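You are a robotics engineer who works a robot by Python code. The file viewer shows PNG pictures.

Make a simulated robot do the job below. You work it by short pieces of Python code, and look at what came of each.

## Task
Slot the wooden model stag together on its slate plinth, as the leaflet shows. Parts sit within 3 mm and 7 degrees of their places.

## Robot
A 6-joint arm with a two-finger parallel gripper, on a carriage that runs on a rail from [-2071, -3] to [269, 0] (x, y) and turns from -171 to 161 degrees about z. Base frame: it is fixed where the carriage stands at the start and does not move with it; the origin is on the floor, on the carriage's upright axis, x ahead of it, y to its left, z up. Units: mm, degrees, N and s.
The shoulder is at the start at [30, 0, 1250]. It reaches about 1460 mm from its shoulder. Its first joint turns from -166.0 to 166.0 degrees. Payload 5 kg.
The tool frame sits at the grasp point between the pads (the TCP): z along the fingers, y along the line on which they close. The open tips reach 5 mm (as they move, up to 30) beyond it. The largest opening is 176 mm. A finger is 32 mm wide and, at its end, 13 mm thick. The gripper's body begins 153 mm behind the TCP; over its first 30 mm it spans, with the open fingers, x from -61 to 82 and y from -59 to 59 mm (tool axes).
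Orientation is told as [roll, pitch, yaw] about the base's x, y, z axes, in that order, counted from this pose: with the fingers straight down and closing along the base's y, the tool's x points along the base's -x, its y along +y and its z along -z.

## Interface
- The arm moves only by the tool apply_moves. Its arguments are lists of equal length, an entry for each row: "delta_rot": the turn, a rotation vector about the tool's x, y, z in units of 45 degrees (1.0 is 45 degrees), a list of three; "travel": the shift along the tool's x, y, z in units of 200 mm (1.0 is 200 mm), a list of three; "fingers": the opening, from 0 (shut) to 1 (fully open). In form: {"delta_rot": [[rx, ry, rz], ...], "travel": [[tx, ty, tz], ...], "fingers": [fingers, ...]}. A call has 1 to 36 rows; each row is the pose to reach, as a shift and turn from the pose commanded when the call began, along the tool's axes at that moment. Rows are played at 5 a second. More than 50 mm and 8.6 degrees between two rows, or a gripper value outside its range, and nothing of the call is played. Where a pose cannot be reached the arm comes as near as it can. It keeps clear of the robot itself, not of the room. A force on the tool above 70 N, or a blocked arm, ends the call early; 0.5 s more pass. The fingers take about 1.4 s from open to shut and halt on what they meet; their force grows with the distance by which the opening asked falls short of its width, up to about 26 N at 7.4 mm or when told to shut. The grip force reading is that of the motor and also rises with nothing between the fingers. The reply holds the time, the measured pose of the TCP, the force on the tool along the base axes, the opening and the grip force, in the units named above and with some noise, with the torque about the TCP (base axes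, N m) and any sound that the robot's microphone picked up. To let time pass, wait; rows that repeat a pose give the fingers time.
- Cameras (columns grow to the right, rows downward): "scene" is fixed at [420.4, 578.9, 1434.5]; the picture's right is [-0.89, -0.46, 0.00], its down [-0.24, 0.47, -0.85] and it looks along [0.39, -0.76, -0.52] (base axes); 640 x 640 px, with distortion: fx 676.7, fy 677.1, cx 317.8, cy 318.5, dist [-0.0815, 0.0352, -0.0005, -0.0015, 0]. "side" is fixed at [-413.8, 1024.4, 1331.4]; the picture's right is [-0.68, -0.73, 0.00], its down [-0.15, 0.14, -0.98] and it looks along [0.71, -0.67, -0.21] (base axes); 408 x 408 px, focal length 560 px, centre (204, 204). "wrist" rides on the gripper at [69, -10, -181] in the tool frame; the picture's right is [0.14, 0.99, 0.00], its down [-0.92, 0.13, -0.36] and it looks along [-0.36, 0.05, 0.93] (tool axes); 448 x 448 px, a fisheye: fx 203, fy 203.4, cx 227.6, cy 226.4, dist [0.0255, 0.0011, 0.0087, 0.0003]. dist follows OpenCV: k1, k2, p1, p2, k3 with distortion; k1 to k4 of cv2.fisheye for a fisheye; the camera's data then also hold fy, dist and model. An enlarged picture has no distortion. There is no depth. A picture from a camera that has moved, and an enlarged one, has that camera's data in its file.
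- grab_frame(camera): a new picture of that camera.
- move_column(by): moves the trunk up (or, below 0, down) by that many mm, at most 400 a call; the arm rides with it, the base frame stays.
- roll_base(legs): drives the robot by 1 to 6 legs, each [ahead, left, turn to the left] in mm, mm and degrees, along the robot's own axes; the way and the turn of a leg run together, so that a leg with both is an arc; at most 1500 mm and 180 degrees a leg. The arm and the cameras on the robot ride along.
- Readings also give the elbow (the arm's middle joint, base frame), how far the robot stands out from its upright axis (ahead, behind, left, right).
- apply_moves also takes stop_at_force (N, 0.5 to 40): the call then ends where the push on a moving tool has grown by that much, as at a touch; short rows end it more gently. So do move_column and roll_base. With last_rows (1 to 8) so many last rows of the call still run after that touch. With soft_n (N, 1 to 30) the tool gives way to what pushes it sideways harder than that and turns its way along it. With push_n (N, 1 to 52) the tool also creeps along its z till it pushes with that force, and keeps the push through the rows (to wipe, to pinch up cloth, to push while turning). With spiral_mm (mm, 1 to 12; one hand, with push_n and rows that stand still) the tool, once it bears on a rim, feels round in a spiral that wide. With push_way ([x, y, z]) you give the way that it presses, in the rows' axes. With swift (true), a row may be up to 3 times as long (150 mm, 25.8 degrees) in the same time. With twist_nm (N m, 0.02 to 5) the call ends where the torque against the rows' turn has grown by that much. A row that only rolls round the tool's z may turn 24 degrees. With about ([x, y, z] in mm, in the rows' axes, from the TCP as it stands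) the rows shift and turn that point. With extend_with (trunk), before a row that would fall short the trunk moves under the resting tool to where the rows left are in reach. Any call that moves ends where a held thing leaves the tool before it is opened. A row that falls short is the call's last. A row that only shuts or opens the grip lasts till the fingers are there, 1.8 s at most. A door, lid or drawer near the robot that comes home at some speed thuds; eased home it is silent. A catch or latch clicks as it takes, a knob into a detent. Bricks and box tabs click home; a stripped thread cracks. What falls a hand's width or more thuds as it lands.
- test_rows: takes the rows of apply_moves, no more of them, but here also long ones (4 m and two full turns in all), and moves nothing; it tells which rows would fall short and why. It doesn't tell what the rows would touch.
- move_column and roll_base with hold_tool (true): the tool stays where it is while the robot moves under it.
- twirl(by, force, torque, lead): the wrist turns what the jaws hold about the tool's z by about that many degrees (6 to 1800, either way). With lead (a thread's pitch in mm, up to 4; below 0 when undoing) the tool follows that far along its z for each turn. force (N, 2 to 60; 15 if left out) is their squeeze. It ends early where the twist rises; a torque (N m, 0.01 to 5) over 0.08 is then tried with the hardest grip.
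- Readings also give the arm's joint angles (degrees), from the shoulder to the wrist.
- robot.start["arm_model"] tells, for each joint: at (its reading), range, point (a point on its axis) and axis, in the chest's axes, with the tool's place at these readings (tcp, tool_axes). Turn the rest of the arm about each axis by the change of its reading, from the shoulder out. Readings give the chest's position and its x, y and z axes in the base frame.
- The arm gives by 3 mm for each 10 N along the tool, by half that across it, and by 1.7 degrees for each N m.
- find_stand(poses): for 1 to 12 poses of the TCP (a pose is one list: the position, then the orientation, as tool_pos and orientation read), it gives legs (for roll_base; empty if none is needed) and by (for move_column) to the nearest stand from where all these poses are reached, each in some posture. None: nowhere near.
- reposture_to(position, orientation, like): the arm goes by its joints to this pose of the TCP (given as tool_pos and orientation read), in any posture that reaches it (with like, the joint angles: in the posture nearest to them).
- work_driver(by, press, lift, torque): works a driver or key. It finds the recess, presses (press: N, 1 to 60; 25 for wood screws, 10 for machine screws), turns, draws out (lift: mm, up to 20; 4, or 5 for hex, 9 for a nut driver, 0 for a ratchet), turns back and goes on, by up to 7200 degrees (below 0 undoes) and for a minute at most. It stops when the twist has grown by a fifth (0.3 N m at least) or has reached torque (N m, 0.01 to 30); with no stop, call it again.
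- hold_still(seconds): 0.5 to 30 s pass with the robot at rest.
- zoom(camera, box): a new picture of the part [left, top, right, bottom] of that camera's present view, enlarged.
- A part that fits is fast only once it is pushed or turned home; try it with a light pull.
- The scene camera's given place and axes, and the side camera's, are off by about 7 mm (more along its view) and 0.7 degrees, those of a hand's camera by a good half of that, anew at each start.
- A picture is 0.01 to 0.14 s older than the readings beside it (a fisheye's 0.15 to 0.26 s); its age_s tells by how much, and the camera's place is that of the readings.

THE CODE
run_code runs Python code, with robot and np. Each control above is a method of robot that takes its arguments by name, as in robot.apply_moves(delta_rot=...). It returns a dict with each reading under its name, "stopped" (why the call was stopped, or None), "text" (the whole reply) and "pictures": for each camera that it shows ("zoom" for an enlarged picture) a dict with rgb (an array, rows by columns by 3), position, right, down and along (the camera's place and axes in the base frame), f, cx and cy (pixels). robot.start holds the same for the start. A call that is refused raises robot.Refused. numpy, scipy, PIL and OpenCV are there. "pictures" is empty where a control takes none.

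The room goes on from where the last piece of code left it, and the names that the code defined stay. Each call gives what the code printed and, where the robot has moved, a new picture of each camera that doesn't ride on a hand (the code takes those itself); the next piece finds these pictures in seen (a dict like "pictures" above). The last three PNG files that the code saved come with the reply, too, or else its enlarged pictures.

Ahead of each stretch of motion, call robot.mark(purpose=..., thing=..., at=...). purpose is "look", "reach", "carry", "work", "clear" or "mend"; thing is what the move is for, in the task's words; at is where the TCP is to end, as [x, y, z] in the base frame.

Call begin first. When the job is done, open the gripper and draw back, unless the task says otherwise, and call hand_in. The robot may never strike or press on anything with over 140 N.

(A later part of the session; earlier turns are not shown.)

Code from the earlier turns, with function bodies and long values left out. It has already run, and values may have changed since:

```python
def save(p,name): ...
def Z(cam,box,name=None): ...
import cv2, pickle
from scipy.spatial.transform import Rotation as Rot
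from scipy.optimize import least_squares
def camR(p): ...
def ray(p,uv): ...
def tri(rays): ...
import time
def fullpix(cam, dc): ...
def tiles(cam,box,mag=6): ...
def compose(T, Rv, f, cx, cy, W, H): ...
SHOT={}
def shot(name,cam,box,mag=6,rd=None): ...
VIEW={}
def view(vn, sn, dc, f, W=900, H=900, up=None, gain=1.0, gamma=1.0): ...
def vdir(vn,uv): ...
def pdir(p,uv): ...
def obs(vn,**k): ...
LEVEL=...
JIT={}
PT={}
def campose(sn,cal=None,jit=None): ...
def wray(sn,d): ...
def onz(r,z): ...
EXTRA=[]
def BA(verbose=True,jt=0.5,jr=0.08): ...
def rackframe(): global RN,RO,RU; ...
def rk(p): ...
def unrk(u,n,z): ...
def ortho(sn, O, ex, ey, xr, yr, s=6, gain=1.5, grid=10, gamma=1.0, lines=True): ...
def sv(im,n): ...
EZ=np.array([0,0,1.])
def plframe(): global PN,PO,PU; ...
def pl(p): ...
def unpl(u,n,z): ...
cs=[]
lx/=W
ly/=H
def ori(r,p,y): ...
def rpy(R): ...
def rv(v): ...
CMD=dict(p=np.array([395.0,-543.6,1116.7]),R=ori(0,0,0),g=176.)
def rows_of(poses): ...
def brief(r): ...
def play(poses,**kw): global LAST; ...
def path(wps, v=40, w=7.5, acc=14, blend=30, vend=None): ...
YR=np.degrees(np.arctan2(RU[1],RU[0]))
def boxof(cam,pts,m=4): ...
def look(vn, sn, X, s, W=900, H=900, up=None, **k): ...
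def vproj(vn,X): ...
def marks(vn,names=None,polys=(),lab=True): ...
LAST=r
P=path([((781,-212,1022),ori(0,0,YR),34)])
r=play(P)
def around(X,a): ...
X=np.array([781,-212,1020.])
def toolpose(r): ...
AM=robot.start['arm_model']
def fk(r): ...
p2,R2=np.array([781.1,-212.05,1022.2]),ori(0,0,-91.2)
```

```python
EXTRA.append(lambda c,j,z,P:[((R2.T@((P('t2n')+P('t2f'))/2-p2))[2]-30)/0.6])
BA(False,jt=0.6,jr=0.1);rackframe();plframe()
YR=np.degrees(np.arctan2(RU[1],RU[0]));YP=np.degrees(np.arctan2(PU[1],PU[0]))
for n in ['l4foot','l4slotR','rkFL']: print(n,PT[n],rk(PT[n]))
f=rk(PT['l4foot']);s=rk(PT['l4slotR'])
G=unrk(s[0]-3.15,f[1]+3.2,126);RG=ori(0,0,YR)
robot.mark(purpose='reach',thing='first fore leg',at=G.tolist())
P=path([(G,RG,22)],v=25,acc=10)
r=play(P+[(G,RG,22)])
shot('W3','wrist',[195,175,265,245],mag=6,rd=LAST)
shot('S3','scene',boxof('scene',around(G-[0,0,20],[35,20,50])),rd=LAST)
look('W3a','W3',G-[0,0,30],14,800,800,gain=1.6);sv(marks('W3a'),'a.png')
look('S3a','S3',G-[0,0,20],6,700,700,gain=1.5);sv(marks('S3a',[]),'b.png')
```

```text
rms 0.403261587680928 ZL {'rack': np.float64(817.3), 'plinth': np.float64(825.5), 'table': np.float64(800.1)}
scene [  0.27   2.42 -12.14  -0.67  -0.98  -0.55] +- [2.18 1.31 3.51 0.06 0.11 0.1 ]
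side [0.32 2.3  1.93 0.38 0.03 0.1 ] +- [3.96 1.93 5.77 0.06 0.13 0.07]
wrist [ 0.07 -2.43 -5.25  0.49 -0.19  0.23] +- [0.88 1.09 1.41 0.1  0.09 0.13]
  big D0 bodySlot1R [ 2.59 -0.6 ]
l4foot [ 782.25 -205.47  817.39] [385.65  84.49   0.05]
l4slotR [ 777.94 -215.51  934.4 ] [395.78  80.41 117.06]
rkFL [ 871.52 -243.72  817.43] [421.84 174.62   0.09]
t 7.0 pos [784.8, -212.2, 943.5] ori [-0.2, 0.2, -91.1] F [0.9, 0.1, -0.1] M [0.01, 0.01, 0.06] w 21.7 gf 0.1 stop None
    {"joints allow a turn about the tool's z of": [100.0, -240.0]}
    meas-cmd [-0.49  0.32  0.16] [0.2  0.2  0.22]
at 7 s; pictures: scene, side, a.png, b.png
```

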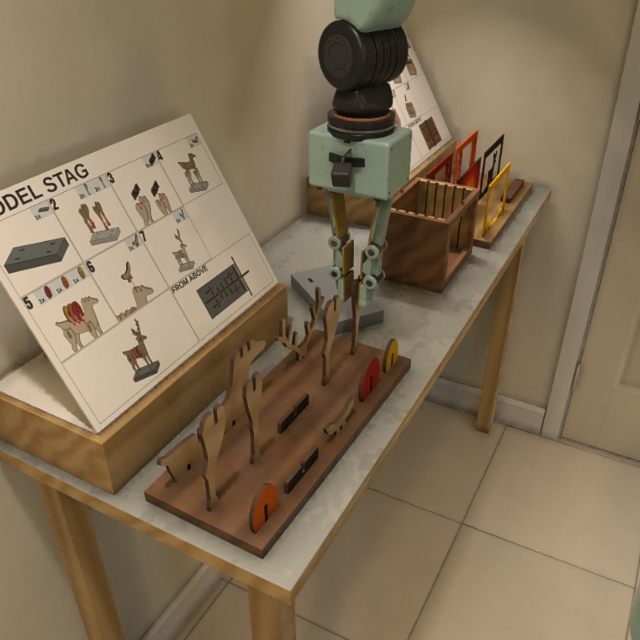

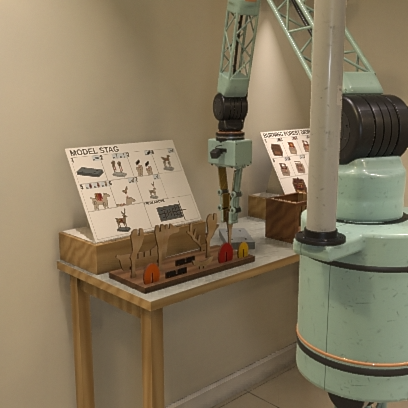

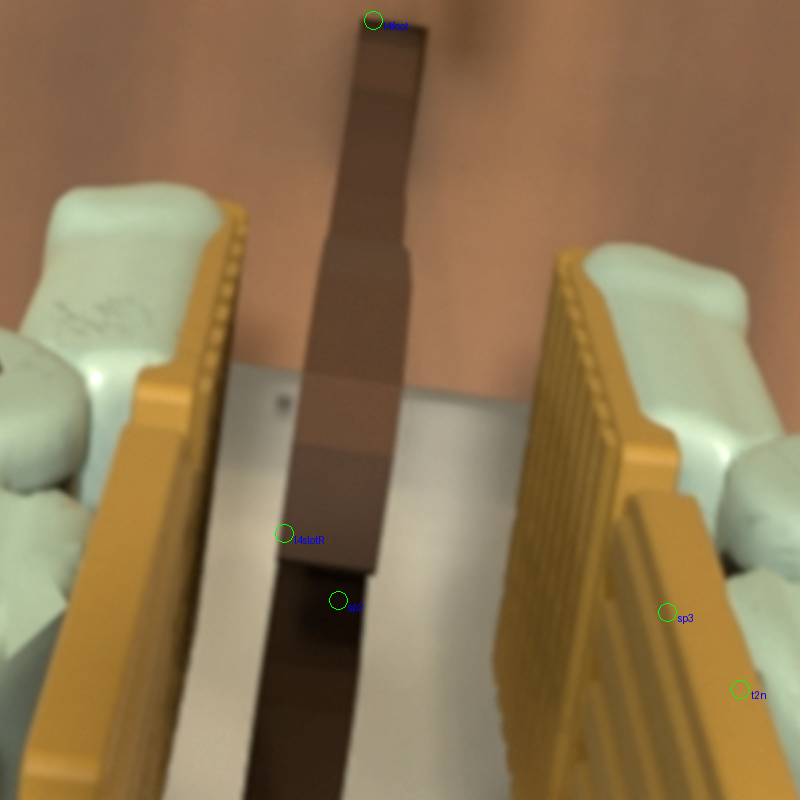

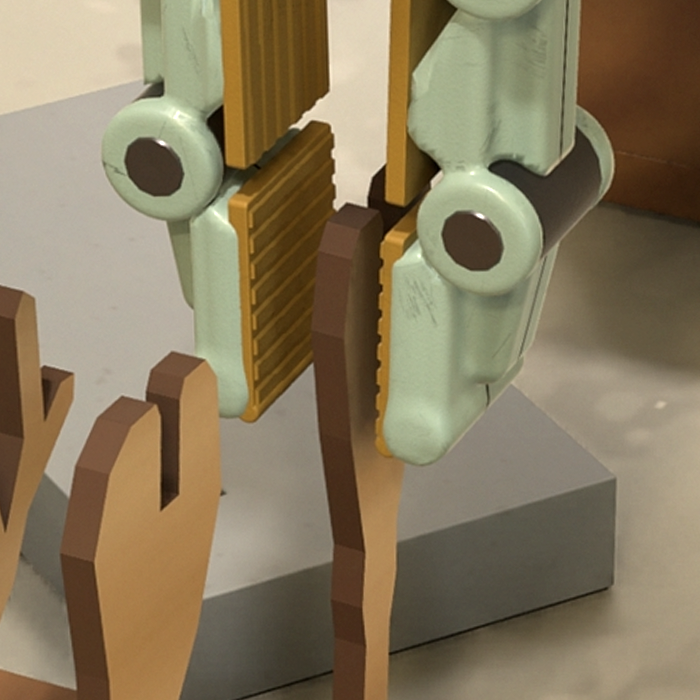

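```python
obs('W3a',l4foot=(361,20),sp13=(283,403))
r=play([(G,RG,0)]*3)
H2=unpl(55.75,-23.85,0)
robot.mark(purpose='carry',thing='first fore leg',at=(H2+[0,0,122]).tolist())
r=play(path([(G+[0,0,32],None,None)],v=8,acc=4),stop_at_force=8)
X=G+[0,0,32-126]
shot('S4','scene',boxof('scene',around(X+[0,0,60],[20,20,85])),rd=LAST);shot('D4','side',boxof('side',around(X+[0,0,60],[20,20,85])),rd=LAST)
n2=f[1]+0.2
sv(np.hstack([ortho(s,unrk(0,n2,0),RU,EZ,(360,430),(0,180),7) for s in ('S4','D4')]),'a.png')
```

```text
t 8.2 pos [784.9, -212.2, 943.4] ori [-0.2, 0.2, -91.1] F [0.2, 0.8, -0.4] M [0.0, 0.01, 0.02] w 6.1 gf 24.7 stop None
    {'mean force': [-0.1, -0.05, -0.02], "joints allow a turn about the tool's z of": [100.0, -240.0]}
    meas-cmd [-0.39  0.32  0.06] [0.2  0.2  0.22]
t 10.1 pos [786.4, -212.0, 974.5] ori [-0.2, 0.2, -91.1] F [0.1, 0.4, 0.4] M [0.02, 0.05, 0.0] w 6.1 gf 25.4 stop None
    {"joints allow a turn about the tool's z of": [100.0, -240.0]}
    meas-cmd [ 1.11  0.52 -0.84] [0.2  0.2  0.22]
at 10 s; pictures: scene, side, a.png
```

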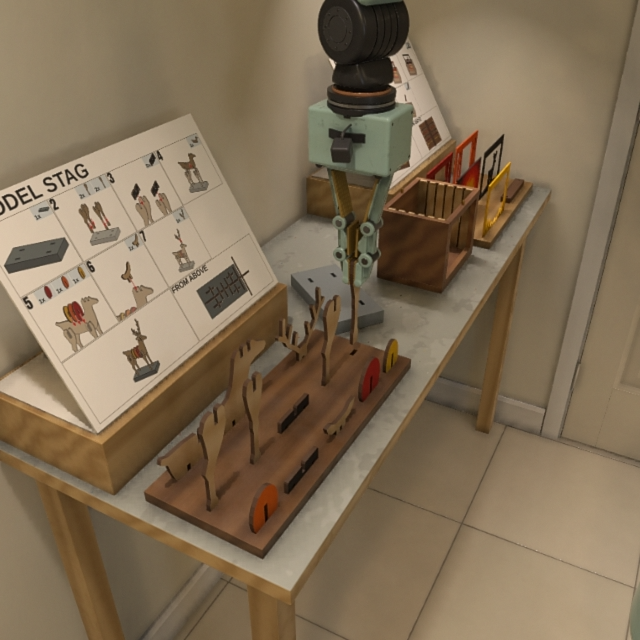

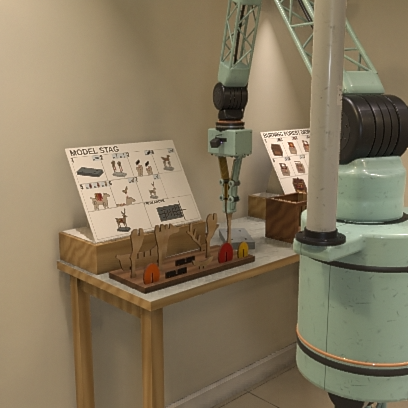

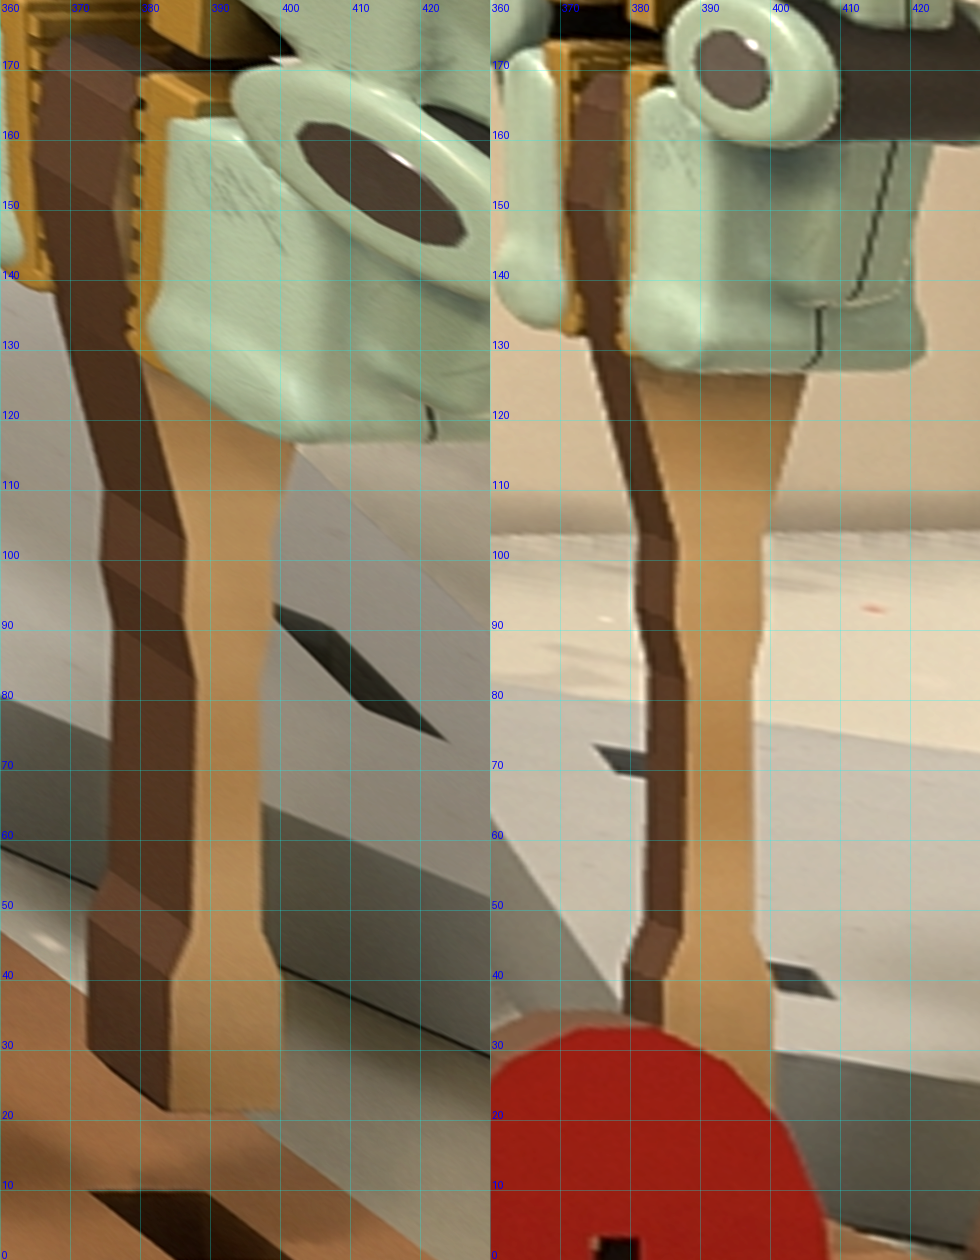

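```python
from scipy.ndimage import map_coordinates,gaussian_filter
SHAPE={};TH={};SDF={}
def setshape(n,V,th=6.):
    V=np.array(V,float);SHAPE[n]=V;TH[n]=th;lo=V.min(0)-3;s=8;sz=((V.max(0)+3-lo)*s).astype(int)
    m=np.zeros((sz[1],sz[0]),np.uint8);cv2.fillPoly(m,[np.round((V-lo)*s*16).astype(np.int32)],1,shift=4)
    SDF[n]=(lo,s,cv2.erode(m,np.ones((5,5),np.uint8)))
def inst(shape,p,R): return dict(shape=shape,p=np.array(p,float),R=np.array(R,float))
def Rz(a): return rv([0,0,a])
PLD=dict(a=55.75,b=23.85,hl=8.2,hw=3.2,L=94.2,W=47.6)
def segs(n,V=None):
    if n=='plinth':
        d=PLD if V is None else dict(zip(PLD,V));S=[]
        def rect(cx,cy,a,b):
            c=[(cx-a,cy-b,0),(cx+a,cy-b,0),(cx+a,cy+b,0),(cx-a,cy+b,0)]
            for i in range(4): S.append((c[i],c[(i+1)%4]))
        for i in(1,-1):
            for j in(1,-1): rect(i*d['a'],j*d['b'],d['hl'],d['hw'])
        rect(0,0,d['L'],d['W']);return np.array(S,float)
    V=SHAPE[n] if V is None else np.reshape(V,(-1,2));h=TH[n]/2;k=len(V)
    A=np.c_[V[:,0],-h*np.ones(k),V[:,1]];B=A+[0,2*h,0]
    return np.concatenate([np.stack([A,np.roll(A,-1,0)],1),np.stack([B,np.roll(B,-1,0)],1),np.stack([A,B],1)])
def hidden(X,o,occ):
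    hid=np.zeros(len(X),bool)
    for I in occ:
        if I['shape']=='plinth': continue
        lo,s,m=SDF[I['shape']];h=TH[I['shape']]/2-0.03;x=(X-I['p'])@I['R'];d=(o-I['p'])@I['R']-x;d/=np.linalg.norm(d,axis=1)[:,None];d[np.abs(d)<1e-9]=1e-9
        bl=np.array([lo[0],-h,lo[1]]);bh=np.array([lo[0]+m.shape[1]/s,h,lo[1]+m.shape[0]/s])
        ta=(bl-x)/d;tb=(bh-x)/d;t0=np.maximum(np.minimum(ta,tb).max(1),0.2);t1=np.maximum(ta,tb).min(1);ok=t1>t0
        if not ok.any(): continue
        t=t0[ok,None]+(t1-t0)[ok,None]*np.linspace(0,1,80)**1.5;q=x[ok,None]+d[ok,None]*t[...,None]
        i=np.clip(np.round((q[...,2]-lo[1])*s).astype(int),0,m.shape[0]-1);j=np.clip(np.round((q[...,0]-lo[0])*s).astype(int),0,m.shape[1]-1)
        hid[ok]|=m[i,j].any(1)
    return hid
def samples(I,o,occ,step=1.2,sel=None):
    S=segs(I['shape']);L=np.linalg.norm(S[:,1]-S[:,0],axis=1);ei=[];t=[]
    for i,l in enumerate(L):
        if l<2.2: continue
        n=max(1,int((l-2)/(step if l<40 else step*3))+1);tt=(np.linspace(1.0,l-1.0,n) if n>1 else np.array([l/2]))/l;ei+=[i]*n;t+=list(tt)
    ei=np.array(ei);t=np.array(t);x=S[ei,0]+(S[ei,1]-S[ei,0])*t[:,None];X=x@I['R'].T+I['p'];k=~hidden(X,o,occ)
    if sel is not None: k&=sel(x)
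    return ei[k],t[k],X[k],((S[ei,1]-S[ei,0])/L[ei,None])[k]@I['R'].T
def findedges(vn,X,T,rng,thr=1.6):
    v=VIEW[vn]
    if 'sm' not in v: v['sm']=gaussian_filter(v['rgb'].astype(np.float32),(0.8,0.8,0))
    a=vproj(vn,X);tg=vproj(vn,X+T)-a;ln=np.linalg.norm(tg,axis=1);tg/=ln[:,None]+1e-9;nr=np.c_[-tg[:,1],tg[:,0]]
    s=np.arange(-rng-1.5,rng+1.51,0.5);q=a[:,None,None]+nr[:,None,None]*s[None,:,None,None]+tg[:,None,None]*np.array([-1.5,0,1.5])[None,None,:,None]
    pr=np.stack([map_coordinates(v['sm'][...,c],[q[...,1],q[...,0]],order=1) for c in range(3)],-1).mean(2)
    g=np.linalg.norm(pr[:,2:]-pr[:,:-2],axis=2);ss=s[1:-1];pk=np.zeros_like(g,bool);pk[:,1:-1]=(g[:,1:-1]>=g[:,2:])&(g[:,1:-1]>g[:,:-2])&(g[:,1:-1]>thr)
    sc=np.where(pk,np.sqrt(g)*np.exp(-0.5*(ss/(rng*0.8))**2),0);j=np.clip(sc.argmax(1),1,len(ss)-2);i=np.arange(len(X))
    ok=(sc.max(1)>0)&(pr.sum(2).min(1)>3)&(ln>0.6);den=g[i,j-1]-2*g[i,j]+g[i,j+1];off=ss[j]+0.25*(g[i,j-1]-g[i,j+1])/np.minimum(den,-1e-6)
    return ok,a+nr*off[:,None],nr,np.clip(g[i,j]/6,0.3,1)
def autoview(sn,Is,s=4.5,m=12,vn=None,**k):
    X=np.concatenate([segs(I['shape']).reshape(-1,3)@I['R'].T+I['p'] for I in Is]);c=(X.min(0)+X.max(0))/2;vn=vn or sn+'_v'
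    look(vn,sn,c,s,10,10);uv=np.abs(vproj(vn,X)-5).max(0)+m*s
    k.setdefault('gain',1.5);k.setdefault('gamma',0.8)
    look(vn,sn,c,s,int(min(2*uv[0],2000)),int(min(2*uv[1],2000)),**k);return vn
def efit(terms,free={},shapes={},cams={},rngs=(8,5,3,2),quiet=False):
    # terms: (view, inst, occluders, sel); free: list of (inst or group, sigma6); shapes: name->(x0,fn,sigma); cams: shot->sigma6
    free=[((g if isinstance(g,list) else [g]),np.array(s,float)) for g,s in free];base=[[(I['p'].copy(),I['R'].copy()) for I in g] for g,s in free]
    j0={s:JIT.get(s,np.zeros(6)).copy() for s in cams}
    sig=np.concatenate([s for g,s in free]+[np.ones(len(v[0]))*v[2] for v in shapes.values()]+[np.array(v,float) for v in cams.values()]);x=np.zeros(len(sig))
    def setx(x):
        x=x*sig;k=0;Vs={}
        for (g,s),b in zip(free,base):
            p0,Rb=b[0];Q=Rb@rv(x[k+3:k+6])@Rb.T
            for I,(p,R) in zip(g,b): I['p']=p0+Rb@x[k:k+3]+Q@(p-p0);I['R']=Q@R
            k+=6
        for n,(x0,fn,s) in shapes.items(): Vs[n]=fn(np.array(x0)+x[k:k+len(x0)]);k+=len(x0)
        for s in cams: JIT[s]=j0[s]+x[k:k+6];k+=6
        return Vs
    for rng in rngs:
        Cs=[]
        for vn,I,occ,sel in terms:
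            ei,t,X,T=samples(I,campose(VIEW[vn]['sn'])[0],[I]+[o for o in occ if o is not I],sel=sel)
            if len(X)==0: continue
            ok,q,nr,w=findedges(vn,X,T,rng);Cs.append((vn,I,ei[ok],t[ok],q[ok],nr[ok],w[ok]))
        def res(x):
            Vs=setx(x);r=[];SS={}
            for vn,I,ei,t,q,nr,w in Cs:
                n=I['shape']
                if n not in SS: SS[n]=segs(n,Vs.get(n))
                S=SS[n];X=(S[ei,0]+(S[ei,1]-S[ei,0])*t[:,None])@I['R'].T+I['p'];r.append(((vproj(vn,X)-q)*nr).sum(1)*w)
            r=np.concatenate(r);c=max(0.5,rng/5);return np.r_[np.sign(r)*c*np.sqrt(np.log1p((r/c)**2))/0.8,x]
        sol=least_squares(res,x,max_nfev=25);x=sol.x;Vs=setx(x)
        for n,V in Vs.items():
            if n=='plinth': PLD.update(zip(PLD,V))
            else: setshape(n,np.reshape(V,(-1,2)),TH[n])
    sd=np.sqrt(np.diag(np.linalg.inv(sol.jac.T@sol.jac)))*sig
    if not quiet:
        k=0;o=[]
        for c in Cs: o.append('%s/%s n=%d e=%.2f'%(c[0],c[1]['shape'],len(c[2]),np.median(np.abs(sol.fun[k:k+len(c[2])]))*0.8 if len(c[2]) else 0));k+=len(c[2])
        print(' | '.join(o))
    return x*sig,sd
def overlay(vn,Is,occ=(),crop=None,z=1):
    im=VIEW[vn]['rgb'];o=campose(VIEW[vn]['sn'])[0];off=np.zeros(2)
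    if crop is not None:
        c=vproj(vn,crop[0])[0];off=np.round(c-np.array(crop[1:])/2);im=cv2.warpAffine(im,np.array([[1,0,-off[0]],[0,1,-off[1]]],float),tuple(crop[1:]))
    im=cv2.resize(im,None,fx=z,fy=z,interpolation=cv2.INTER_CUBIC if z>=1 else cv2.INTER_AREA)
    for I in Is:
        ei,t,X,T=samples(I,o,list(Is)+list(occ),step=1.5)
        for u in (vproj(vn,X)-off+0.5)*z-0.5: cv2.circle(im,tuple(np.round(u*16).astype(int).tolist()),12,(0,255,0),-1,cv2.LINE_AA,4)
    return im
def hcat(ims):
    H=max(i.shape[0] for i in ims);return np.hstack([np.pad(i,((0,H-i.shape[0]),(0,4),(0,0))) for i in ims])
def sym(h): h=np.reshape(h,(-1,2));return np.vstack([h,h[::-1]*[-1,1]])
setshape('fore',[(-8,0),(-8,19.2),(-5,25.7),(-4.4,61.5),(-6,70.5),(-5.6,81.5),(-12.3,107),(-16.2,128.7),(-14.6,142.5),(-11,146.5),(-4.9,146.5),(-3.15,144),(-3.15,126.7),(3.15,126.7),(3.15,144),(4.9,146.5),(11.5,146.5),(15.5,142),(17.3,128.5),(13.5,107),(6.8,81),(6.6,70.5),(4.9,61),(5.1,25.5),(8,19),(8,0)])
setshape('rack',[(0,0),(421.8,0),(421.8,-17),(0,-17)],174.6);setshape('plbox',[(-94,-0.3),(94,-0.3),(94,-25),(-94,-25)],95)
setshape('finger',[(0,31),(13,31),(15,22),(23,-2),(29,-10),(31,-65),(50,-150),(12,-150),(0,-60)],35)
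def fingers(p=None,R=None,w=None):
    p=CMD['p'] if p is None else p;R=CMD['R'] if R is None else R;w=LAST['gripper_width'] if w is None else w
    return [inst('finger',p+s*R[:,1]*w/2,np.c_[s*R[:,1],-s*R[:,0],R[:,2]]) for s in(1,-1)]
RR=Rz(YR);RACK=inst('rack',unrk(0,87.3,0),RR);PLI=inst('plinth',PO,Rz(YP))
L4=inst('fore',unrk(393.7,87.8,-10.5),RR@rv([1.9,-0.5,0]));L2=inst('fore',unrk(114.9,87.8,-10.5),RR@rv([1.9,-0.2,0]));L4h=inst('fore',unrk(393.2,88.1,20.8),RR)
F4=fingers()
terms=[(autoview(s,[I],vn=s+k),I,[RACK]+o,sel) for s,k,I,o,sel in [('S0','l4',L4,[],None),('D0','l4',L4,[],lambda x:x[:,2]>45),('W0','l4',L4,[],None),('S0','l2',L2,[],None),('D0','l2',L2,[],lambda x:x[:,2]>25),('S4','l4',L4h,F4,None),('D4','l4',L4h,F4,lambda x:x[:,2]>14)]]
fr=[(I,[2]*6) for I in(L4,L2,L4h)]
efit(terms,fr)
def legfn(off):
    def fn(x):
        V=x.reshape(-1,2).copy();V[0]=(-V[-1,0],0);V[-1,1]=0;V[1,0]=V[0,0];V[-2,0]=V[-1,0]
        i=SLOTI;h=(V[i+1,0]-V[i,0])/2;V[i,0]=V[i-1,0]=off-h;V[i+1,0]=V[i+2,0]=off+h;V[i+1,1]=V[i,1];return V
    return fn
SLOTI=12
efit(terms,fr,shapes={'fore':(SHAPE['fore'].ravel(),legfn(0),1.0)},rngs=(5,3,2))
print(SHAPE['fore'].T)
def show(I,fr='rk'):
    Rb=Rz(YR) if fr=='rk' else PLI['R'];p=rk(I['p']) if fr=='rk' else (I['p']-PLI['p'])@Rb
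    return np.r_[p,np.degrees(Rot.from_matrix(Rb.T@I['R']).as_rotvec())]
for I in(L4,L2,L4h): print(show(I))
sv(hcat([overlay(t[0],[t[1]],t[2]) for t in terms]),'a.png')
```

```text
S0l4/fore n=419 e=0.30 | D0l4/fore n=338 e=0.49 | W0l4/fore n=323 e=0.59 | S0l2/fore n=415 e=0.23 | D0l2/fore n=382 e=0.47 | S4l4/fore n=312 e=0.22 | D4l4/fore n=267 e=0.37
S0l4/fore n=429 e=0.11 | D0l4/fore n=351 e=0.32 | W0l4/fore n=328 e=0.40 | S0l2/fore n=437 e=0.16 | D0l2/fore n=396 e=0.27 | S4l4/fore n=317 e=0.11 | D4l4/fore n=271 e=0.30
[[ -7.9   -7.9   -4.99  -4.46  -6.47  -5.95 -12.91 -16.9  -14.87 -11.85  -4.45  -3.12  -3.12   3.12   3.12   4.78  12.28  14.96  16.85  12.65   5.83   6.33
    4.45   5.04   7.9    7.9 ]
 [  0.    18.86  25.86  61.61  70.62  81.51 107.43 129.25 143.17 147.21 147.04 143.64 127.39 127.39 144.27 147.32 147.02 142.72 128.99 106.69  81.24  70.79
   61.31  25.63  19.32   0.  ]]
[393.1   87.47 -10.48   1.65  -0.06  -0.24]
[114.33  87.23 -10.59   1.53   0.11  -0.41]
[392.94  88.05  20.8    0.14   0.08  -0.26]
at 10 s; pictures: a.png
```

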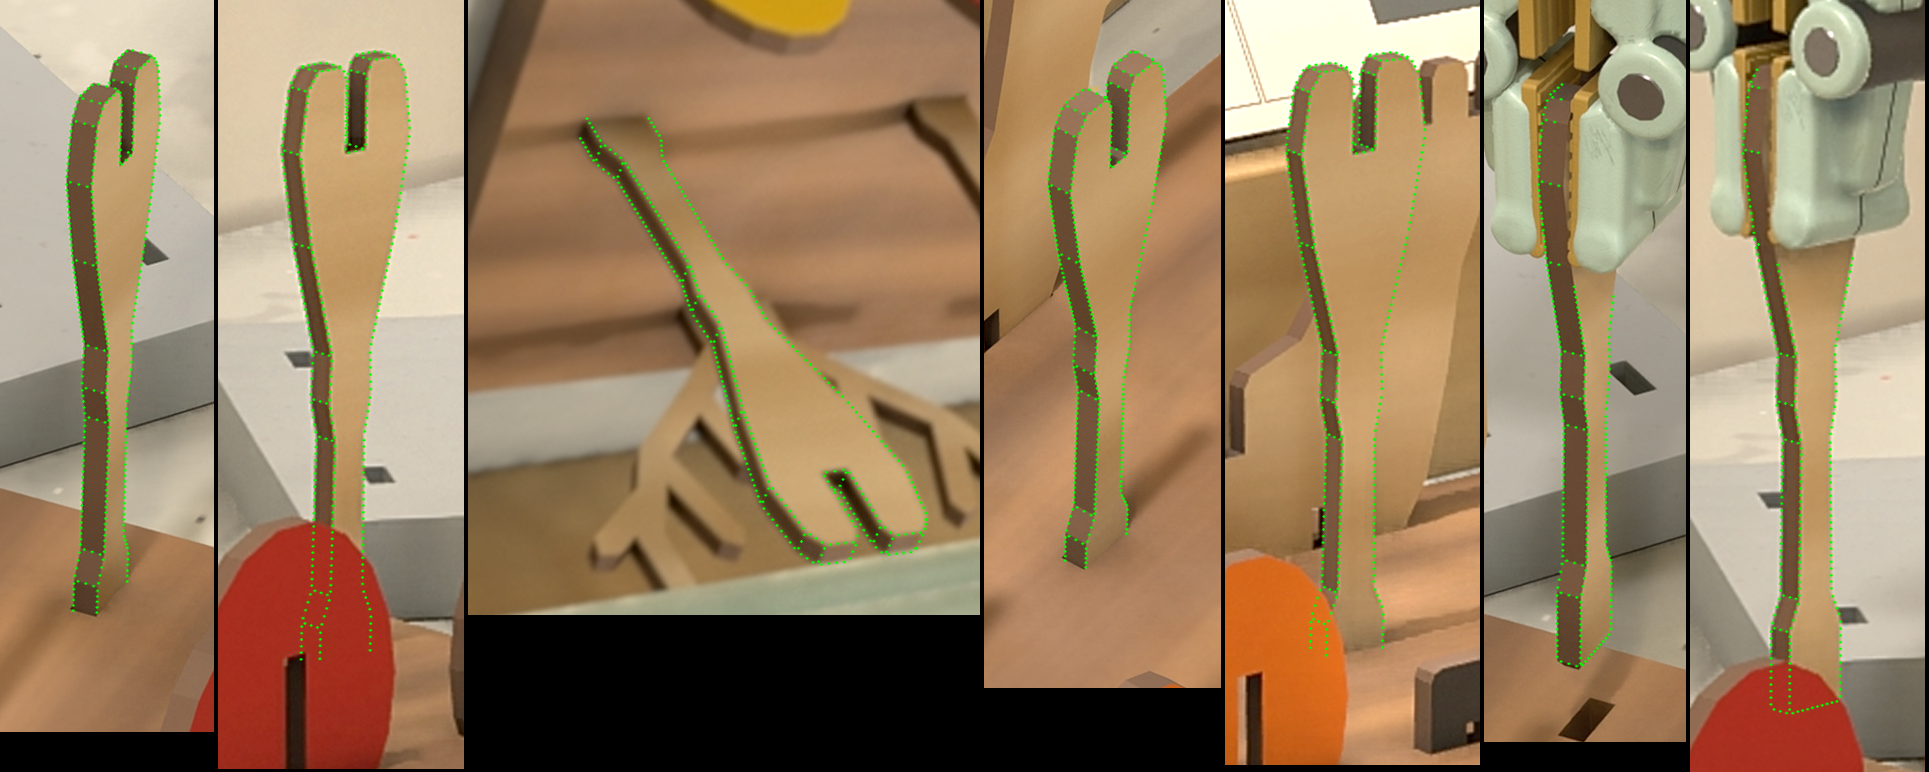

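```python
t0=time.time();K=1.004
h=np.array([(293.2,0),(293.5,9),(296,15.5),(296.3,48),(291.6,60),(300.4,77.3),(299.2,96),(295.4,119.2),(300.7,132),(308.2,136.3),(316.2,136),(317.9,133),(317.2,116.3),(323.5,116),(324.1,132.7),(325.7,135.7),(332.5,135.4),(336.7,130),(337.6,108.5),(328.5,87),(314,66.5),(306.5,50),(306,15),(309.7,8),(309.4,0)])-[301.3,0]
a=np.radians(2.4);h=h@np.array([[np.cos(a),np.sin(a)],[-np.sin(a),np.cos(a)]])*K+[0,10.5];h[0]=(-7.9,0);h[-1]=(7.9,0);setshape('hind',h)
b=np.array([(11.5,46),(14,53.3),(24,48.8),(60,47.5),(79,44.5),(80.5,41.5),(80.5,27.2),(86.7,27.2),(86.7,41),(88.3,43.6),(101.5,43),(103.3,40.3),(103.3,27.2),(109.5,27.2),(109.5,40.5),(111,43.4),(124.4,44.6),(126.1,42),(126.1,27.2),(132.3,27.2),(132.3,43),(134,46),(149,52),(158.2,65.5),(167.7,104.5),(174.5,111.2),(179.2,111.2),(180.8,108.3),(180.8,97.5),(187,97.5),(187,108.3),(188.6,111.2),(196,111.2),(197.6,108.3),(197.6,97.5),(203.9,97.5),(203.9,108.3),(205.5,111.2),(209.8,111.2),(218.7,102.3),(237.5,93.5),(240,86.5),(235.7,80.5),(212.7,79.5),(201.7,75.5),(195.8,61.5),(191.5,36),(184.5,10),(175,-8),(160,-10.5),(158.3,-7.5),(158.3,10),(152.1,10),(152.1,-7.5),(150.5,-10.5),(62.5,-8),(60.9,-5),(60.9,10),(54.7,10),(54.7,-4),(45,-6),(31,6),(23,36)])
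setshape('body',(b-[106.4,0])*K)
HALF=dict(bar=[(3.15,6.1),(3.15,16.2),(4.7,19),(35,19),(36.6,16.5),(36.6,-8),(35,-10.5),(28.5,-10.5),(27,-7.7),(27,5.2),(20.7,5.2),(20.7,-7.7),(19.2,-10.5)],
ears=[(8,21.3),(16,22.3),(26.7,29.1),(39.6,30.1),(35.7,19.1),(25.8,11.1),(13,9.1),(13,-8),(11.5,-10.5),(4.7,-10.5),(3.15,-7.7),(3.15,7.1)],
ant=[(9.5,23),(17.8,31),(13.2,53.2),(16.3,57.2),(20.6,54),(24.1,37.3),(37.5,48.8),(29.5,74.6),(31.9,79),(36.3,76.6),(42.6,57.6),(49.7,72),(48,97.5),(51.2,101),(55,97.5),(57.3,72),(63,76.3),(68.2,75.8),(67.8,70.8),(50.7,57.3),(44.3,45),(12,15),(12,-8),(10.5,-10.5),(4.7,-10.5),(3.15,-7.7),(3.15,3.2)])
for n,v in HALF.items(): setshape(n,sym(np.array(v)*K))
def discfn(x):
    a,b,zc,zs,hw=x;th=np.radians(np.arange(80,-61,-20));zb=zc-b*np.sin(np.radians(80))
    return sym(np.vstack([np.c_[a*np.cos(th),zc+b*np.sin(th)],[(max(a*0.174,4.7),zb),(hw,zb+2.8),(hw,zs)]]))
DISC=dict(orange=[25.8,35,19.2,28.2,3.12],red=[29.8,39,20.7,30.7,3.12],yellow=[21.9,32,16.6,25.6,3.12])
for n,v in DISC.items(): setshape(n,discfn(v))
PART=dict(l1=inst('hind',unrk(23.4,87.4,-10.5),RR@rv([0,2.6,0])),l2=L2,l3=inst('hind',unrk(302.1,87.4,-10.5),RR@rv([0,2.4,0])),l4=L4,
body=inst('body',unrk(106.4*K,153.2,0),RR),ant=inst('ant',unrk(340.4*K,153.2,0),RR),b1=inst('bar',unrk(210*K,87.4,0),RR),b2=inst('bar',unrk(122.1*K,21.8,0),RR),
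ears=inst('ears',unrk(220.7*K,21.8,0),RR),orange=inst('orange',unrk(37.2*K,21.8,0),RR),red=inst('red',unrk(312.6*K,21.8,0),RR),yellow=inst('yellow',unrk(386.5*K,21.8,0),RR))
ALL=list(PART.values())+[RACK]
TERM={k:[(autoview(s,[I],vn=s+k),I,ALL,None) for s in('S0','D0')] for k,I in PART.items()}
half=lambda n:SHAPE[n][:len(SHAPE[n])//2].ravel()
for ks,n,sp in [(['l1','l3'],'hind',lambda:(SHAPE['hind'].ravel(),legfn(13.9),0.7)),(['body'],'body',lambda:(SHAPE['body'].ravel(),lambda x:x,0.4)),(['ant'],'ant',lambda:(half('ant'),sym,0.4)),(['ears'],'ears',lambda:(half('ears'),sym,0.4)),(['b1','b2'],'bar',lambda:(half('bar'),sym,0.4))]+[([n],n,lambda n=n:(DISC[n],discfn,0.4)) for n in DISC]:
    T=sum([TERM[k] for k in ks],[]);fr=[(PART[k],[1]*6) for k in ks]
    efit(T,fr,rngs=(5,3),quiet=True);efit(T,fr,shapes={n:sp()},rngs=(3,2))
    for k in ks: print(k,show(PART[k]))
print(time.time()-t0)
autoview('S0',ALL[:-1],s=3.5,vn='tmp');sv(overlay('tmp',ALL[:-1],[RACK]),'a.png')
```

```text
S0l1/hind n=454 e=0.15 | D0l1/hind n=459 e=0.31 | S0l3/hind n=447 e=0.09 | D0l3/hind n=451 e=0.27
l1 [ 23.26  87.27 -10.77  -0.19   2.85  -0.18]
l3 [301.61  87.26 -10.6   -0.1    2.79  -0.15]
S0body/body n=592 e=0.19 | D0body/body n=701 e=0.26
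body [106.83 153.34  -0.08   0.02  -0.02  -0.07]
S0ant/ant n=801 e=0.12 | D0ant/ant n=506 e=0.30
ant [341.47 153.14   0.28   0.09  -0.09  -0.08]
S0ears/ears n=252 e=0.10 | D0ears/ears n=258 e=0.23
ears [221.83  21.9   -0.24  -0.05  -0.08  -0.05]
S0b1/bar n=213 e=0.22 | D0b1/bar n=214 e=0.32 | S0b2/bar n=214 e=0.29 | D0b2/bar n=225 e=0.30
b1 [210.8   87.64  -0.08   0.25  -0.03  -0.02]
b2 [122.67  22.    -0.29   0.1   -0.08  -0.09]
S0orange/orange n=217 e=0.14 | D0orange/orange n=211 e=0.40
orange [37.21 21.77 -0.45 -0.31  0.55  0.28]
S0red/red n=232 e=0.14 | D0red/red n=227 e=0.34
red [313.82  21.93  -0.03   0.04   0.15  -0.02]
S0yellow/yellow n=217 e=0.13 | D0yellow/yellow n=224 e=0.32
yellow [388.01  21.84  -0.47  -0.03   0.04  -0.03]
16.942951679229736
at 10 s; pictures: a.png
```

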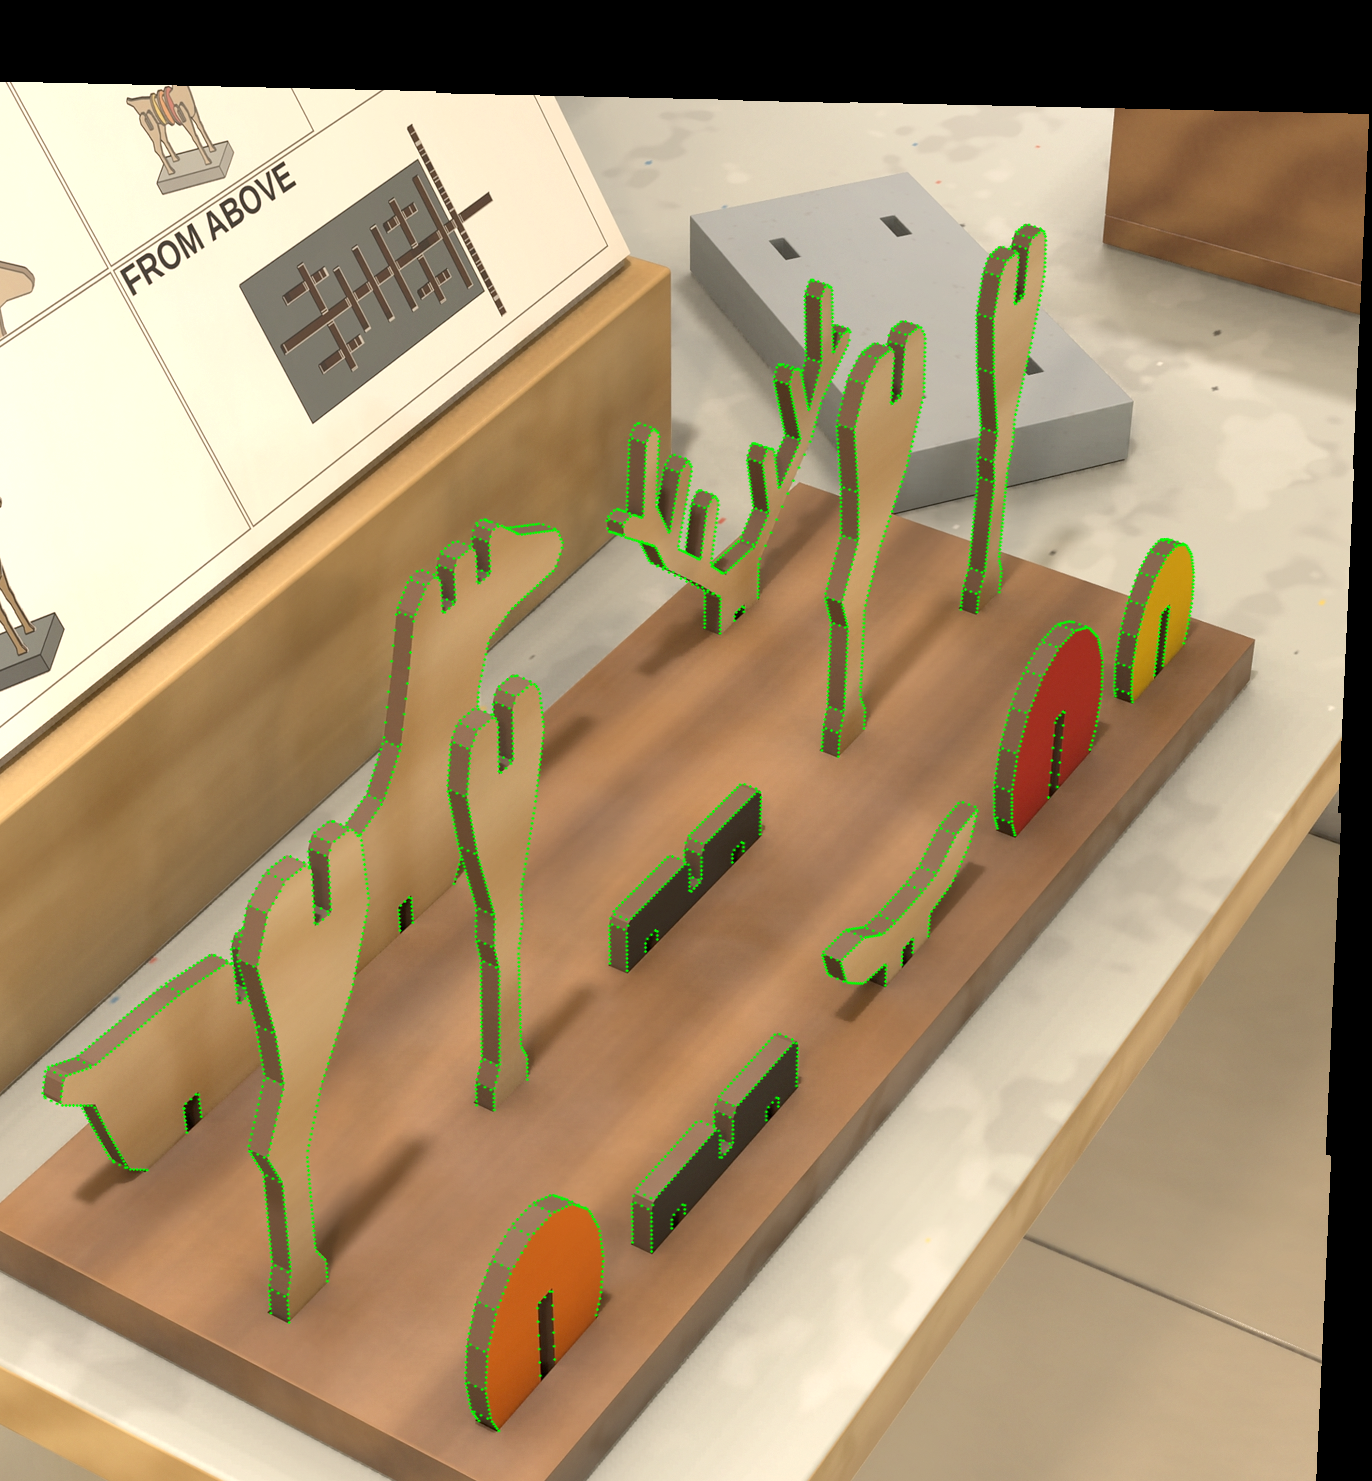

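```python
T=[(autoview(s,[PLI],vn=s+'pl'),PLI,ALL,sel) for s,sel in(('S0',None),('D0',None),('W0',lambda x:x[:,0]+x[:,1]<55),('W1b',None))]
x,sd=efit(T,[(PLI,[1,1,1,.02,.02,.5])],shapes={'plinth':(list(PLD.values()),lambda x:x,0.5)},cams={'W0':[.3,.3,.3,.05,.05,.05],'W1b':[.3,.3,.3,.05,.05,.05]},rngs=(5,3,2))
print(x[:6],sd[:6],{k:round(v,2) for k,v in PLD.items()})
def PLp(u,n,z): return PLI['p']+PLI['R']@np.array([u,n,z],float)
def grab(I): global HAND;HAND=(CMD['R'].T@(I['p']-CMD['p']),CMD['R'].T@I['R'])
def toolfor(p,R): Rt=R@HAND[1].T;return p-Rt@HAND[0],Rt
def follow(I): I['p']=CMD['p']+CMD['R']@HAND[0];I['R']=CMD['R']@HAND[1]
L4.update(p=L4h['p'].copy(),R=L4h['R'].copy());grab(L4);print(HAND[0],show(L4))
HAND=(HAND[0],CMD['R'].T@RR@rv([0.14,0.08,0]))
pt,Rt=toolfor(PLp(PLD['a'],-PLD['b'],4),PLI['R']);print(pt,rpy(Rt))
P=path([(CMD['p']+[10,-15,14],None,None),(pt+[0,0,22],Rt,None),(pt,Rt,None)],v=36,acc=9,blend=20)
r=play(P+[P[-1]])
NS=[4]
def shots(Is,cams=('scene','side','wrist'),extra=[],m=3):
    NS[0]+=1;out=[]
    X=np.concatenate([segs(I['shape']).reshape(-1,3)@I['R'].T+I['p'] for I in Is]+([np.array(extra)] if len(extra) else []))
    for c in cams:
        n={'scene':'S','side':'D','wrist':'W'}[c]+str(NS[0]);shot(n,c,boxof(c,X,m),rd={k:v for k,v in LAST.items() if k!='pictures'});SHOT[n]['cmd']=dict(CMD);out.append(n)
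    return out
follow(L4);SN=shots([L4,PLI]);F=fingers()
VS=[autoview(s,[L4,PLI]) for s in SN]
x,sd=efit([(VS[2],PLI,ALL+F,None)],cams={SN[2]:[.8,.8,.8,.15,.15,.15]},rngs=(14,8,4,2));print(x,sd)
x,sd=efit([(v,L4,ALL+F,None) for v in VS[:2]],[(L4,[2,2,2,.5,.5,.5])],rngs=(10,6,3,2));print(show(L4,'pl'),sd)
x,sd=efit([(v,L4,ALL+F,None) for v in VS]+[(VS[2],PLI,ALL+F,None)],[(L4,[2,2,2,.5,.5,.5])],cams={SN[2]:[.8,.8,.8,.15,.15,.15]},rngs=(4,3,2));print(show(L4,'pl'),sd,JIT[SN[2]])
sv(hcat([overlay(v,[L4,PLI],ALL+F,crop=(L4['p'],200,260),z=3) for v in VS]),'a.png');sv(overlay(VS[2],[L4,PLI],ALL+F),'b.png')
```

```text
S0pl/plinth n=204 e=0.26 | D0pl/plinth n=261 e=0.28 | W0pl/plinth n=198 e=0.26 | W1bpl/plinth n=255 e=0.35
[ 0.15  0.03  0.1   0.02 -0.05 -0.01] [0.12 0.04 0.06 0.02 0.01 0.02] {'a': np.float64(55.85), 'b': np.float64(23.89), 'hl': np.float64(7.95), 'hw': np.float64(3.11), 'L': np.float64(94.69), 'W': np.float64(47.7)}
[ -0.31   0.36 137.2 ] [392.94  88.05  20.8    0.14   0.08  -0.26]
[ 923.6  -412.01  966.88] [ -0.12  -0.13 -36.41]
t 13.2 pos [922.6, -412.0, 967.1] ori [0.0, -0.1, -36.2] F [-0.7, 0.9, 0.0] M [-0.05, -0.03, 0.04] w 6.1 gf 24.8 stop None
    {"joints allow a turn about the tool's z of": [160.0, -180.0]}
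    meas-cmd [-1.    0.01  0.22] [ 0.11 -0.05  0.21]
W5_v/plinth n=234 e=0.19
[-0.19 -1.42 -0.37  0.12  0.03  0.01] [0.55 0.5  0.23 0.09 0.09 0.04]
S5_v/fore n=334 e=0.13 | D5_v/fore n=352 e=0.37
[ 53.43 -24.26   3.96   0.36   0.02   0.29] [0.08 0.03 0.04 0.03 0.06 0.09]
S5_v/fore n=334 e=0.16 | D5_v/fore n=353 e=0.38 | W5_v/fore n=244 e=0.33 | W5_v/plinth n=222 e=0.16
[ 53.68 -24.37   3.92   0.31  -0.09   0.2 ] [0.06 0.03 0.04 0.02 0.04 0.08 0.14 0.21 0.18 0.04 0.03 0.02] [-0.72 -1.92 -0.18  0.06  0.14  0.02]
at 13 s; pictures: scene, side, a.png, b.png
```

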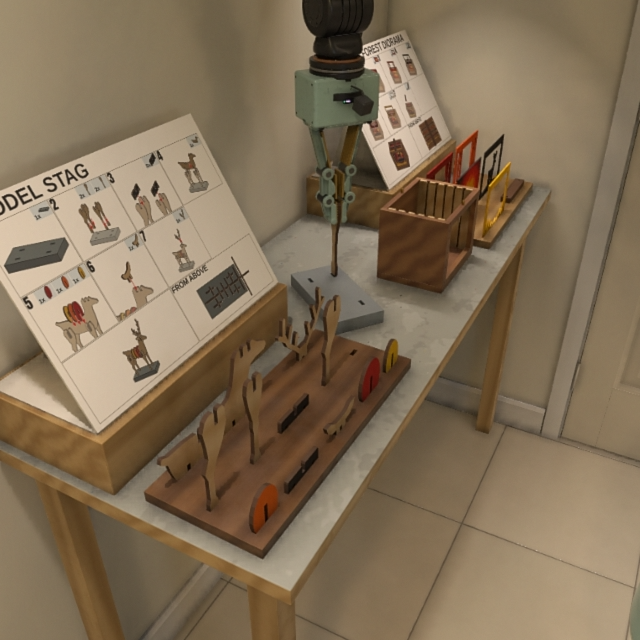

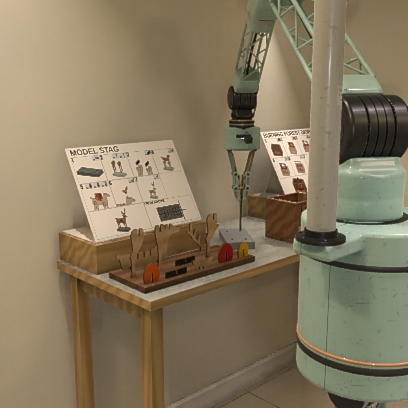

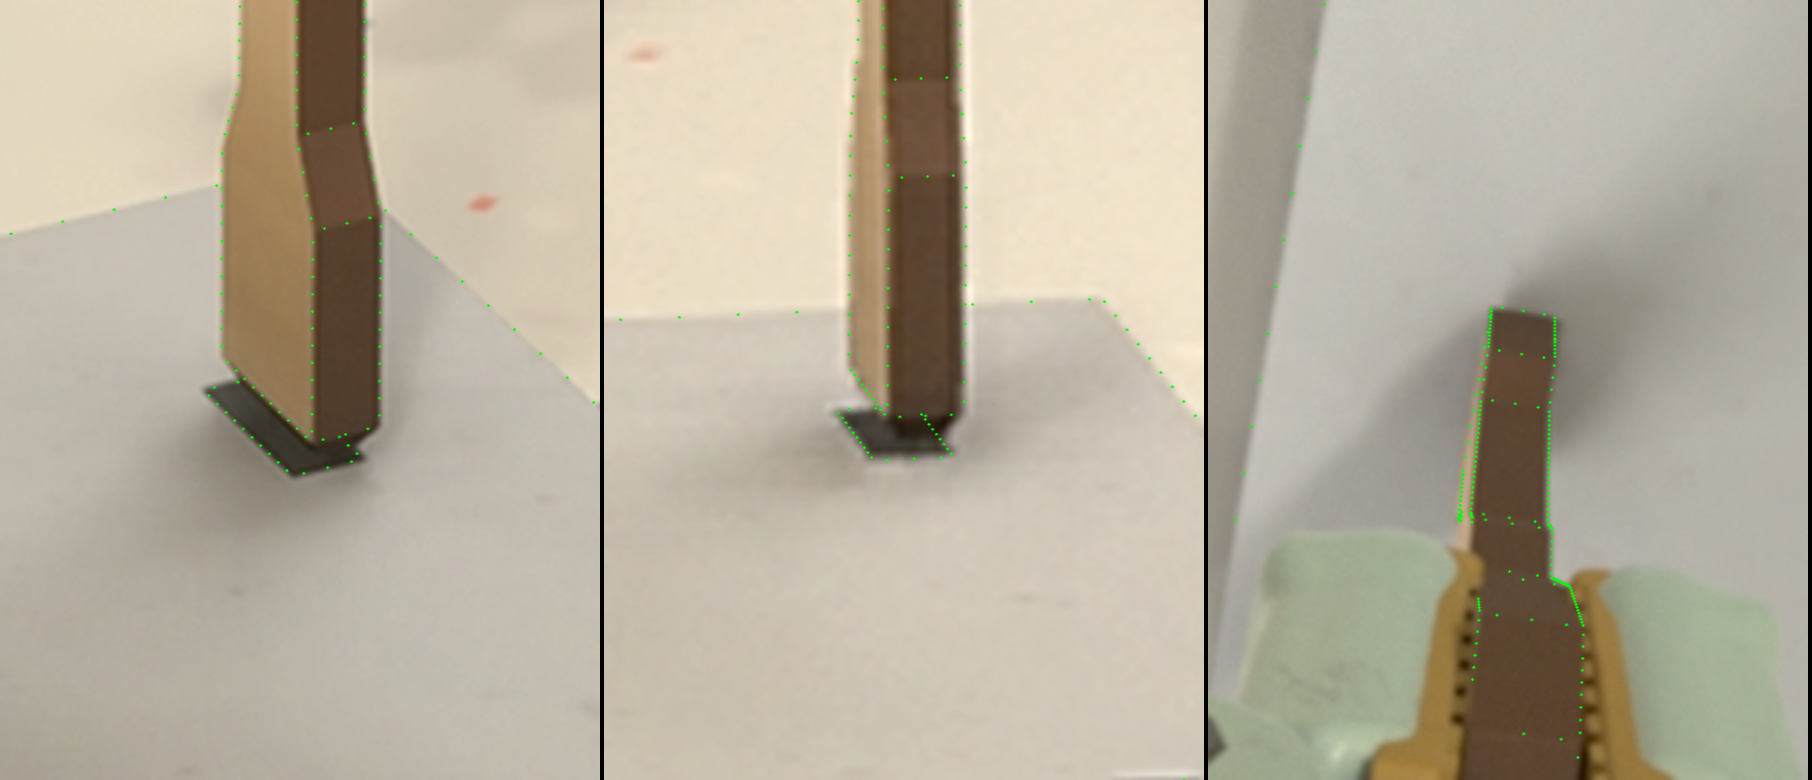

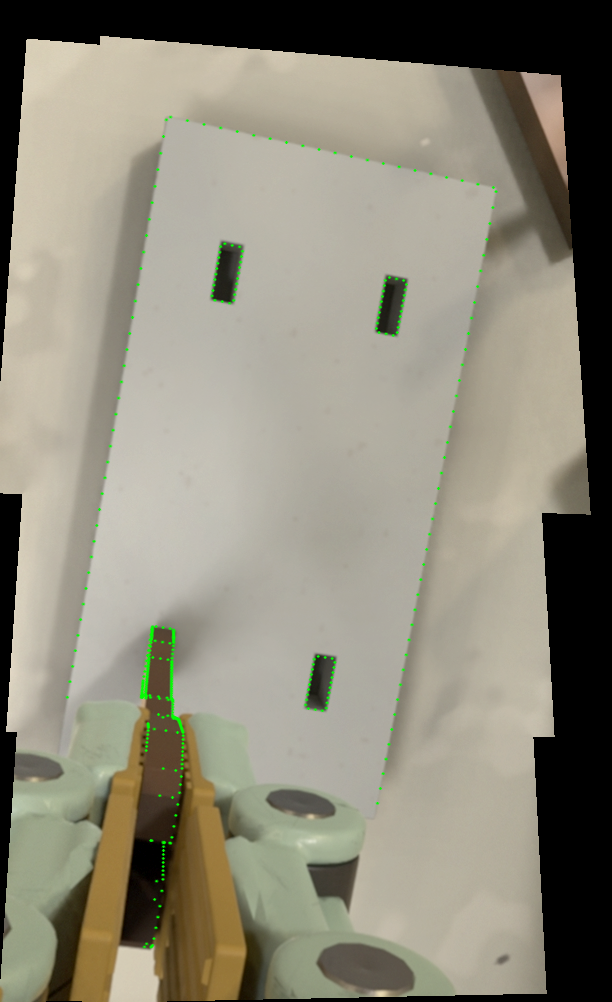

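```python
look('t1',SN[0],L4['p'],25,700,700,gain=2.5,gamma=0.6);look('t2',SN[1],L4['p'],25,700,700,gain=2.5,gamma=0.6);look('t3','S4',L4h['p'],25,600,700,gain=2.5,gamma=0.6)
sv(hcat([VIEW[v]['rgb'] for v in('t1','t2','t3')]),'a.png')
o,R=campose('L0')
sv(hcat([ortho('L0',cs[2],lx,ly,(130,210),(190,270),10,gain=1.3,grid=0),ortho('L0',cs[2],lx,ly,(220,310),(190,270),10,gain=1.5,gamma=0.7,grid=0)]),'b.png')
```

```text
at 13 s; pictures: b.png
```

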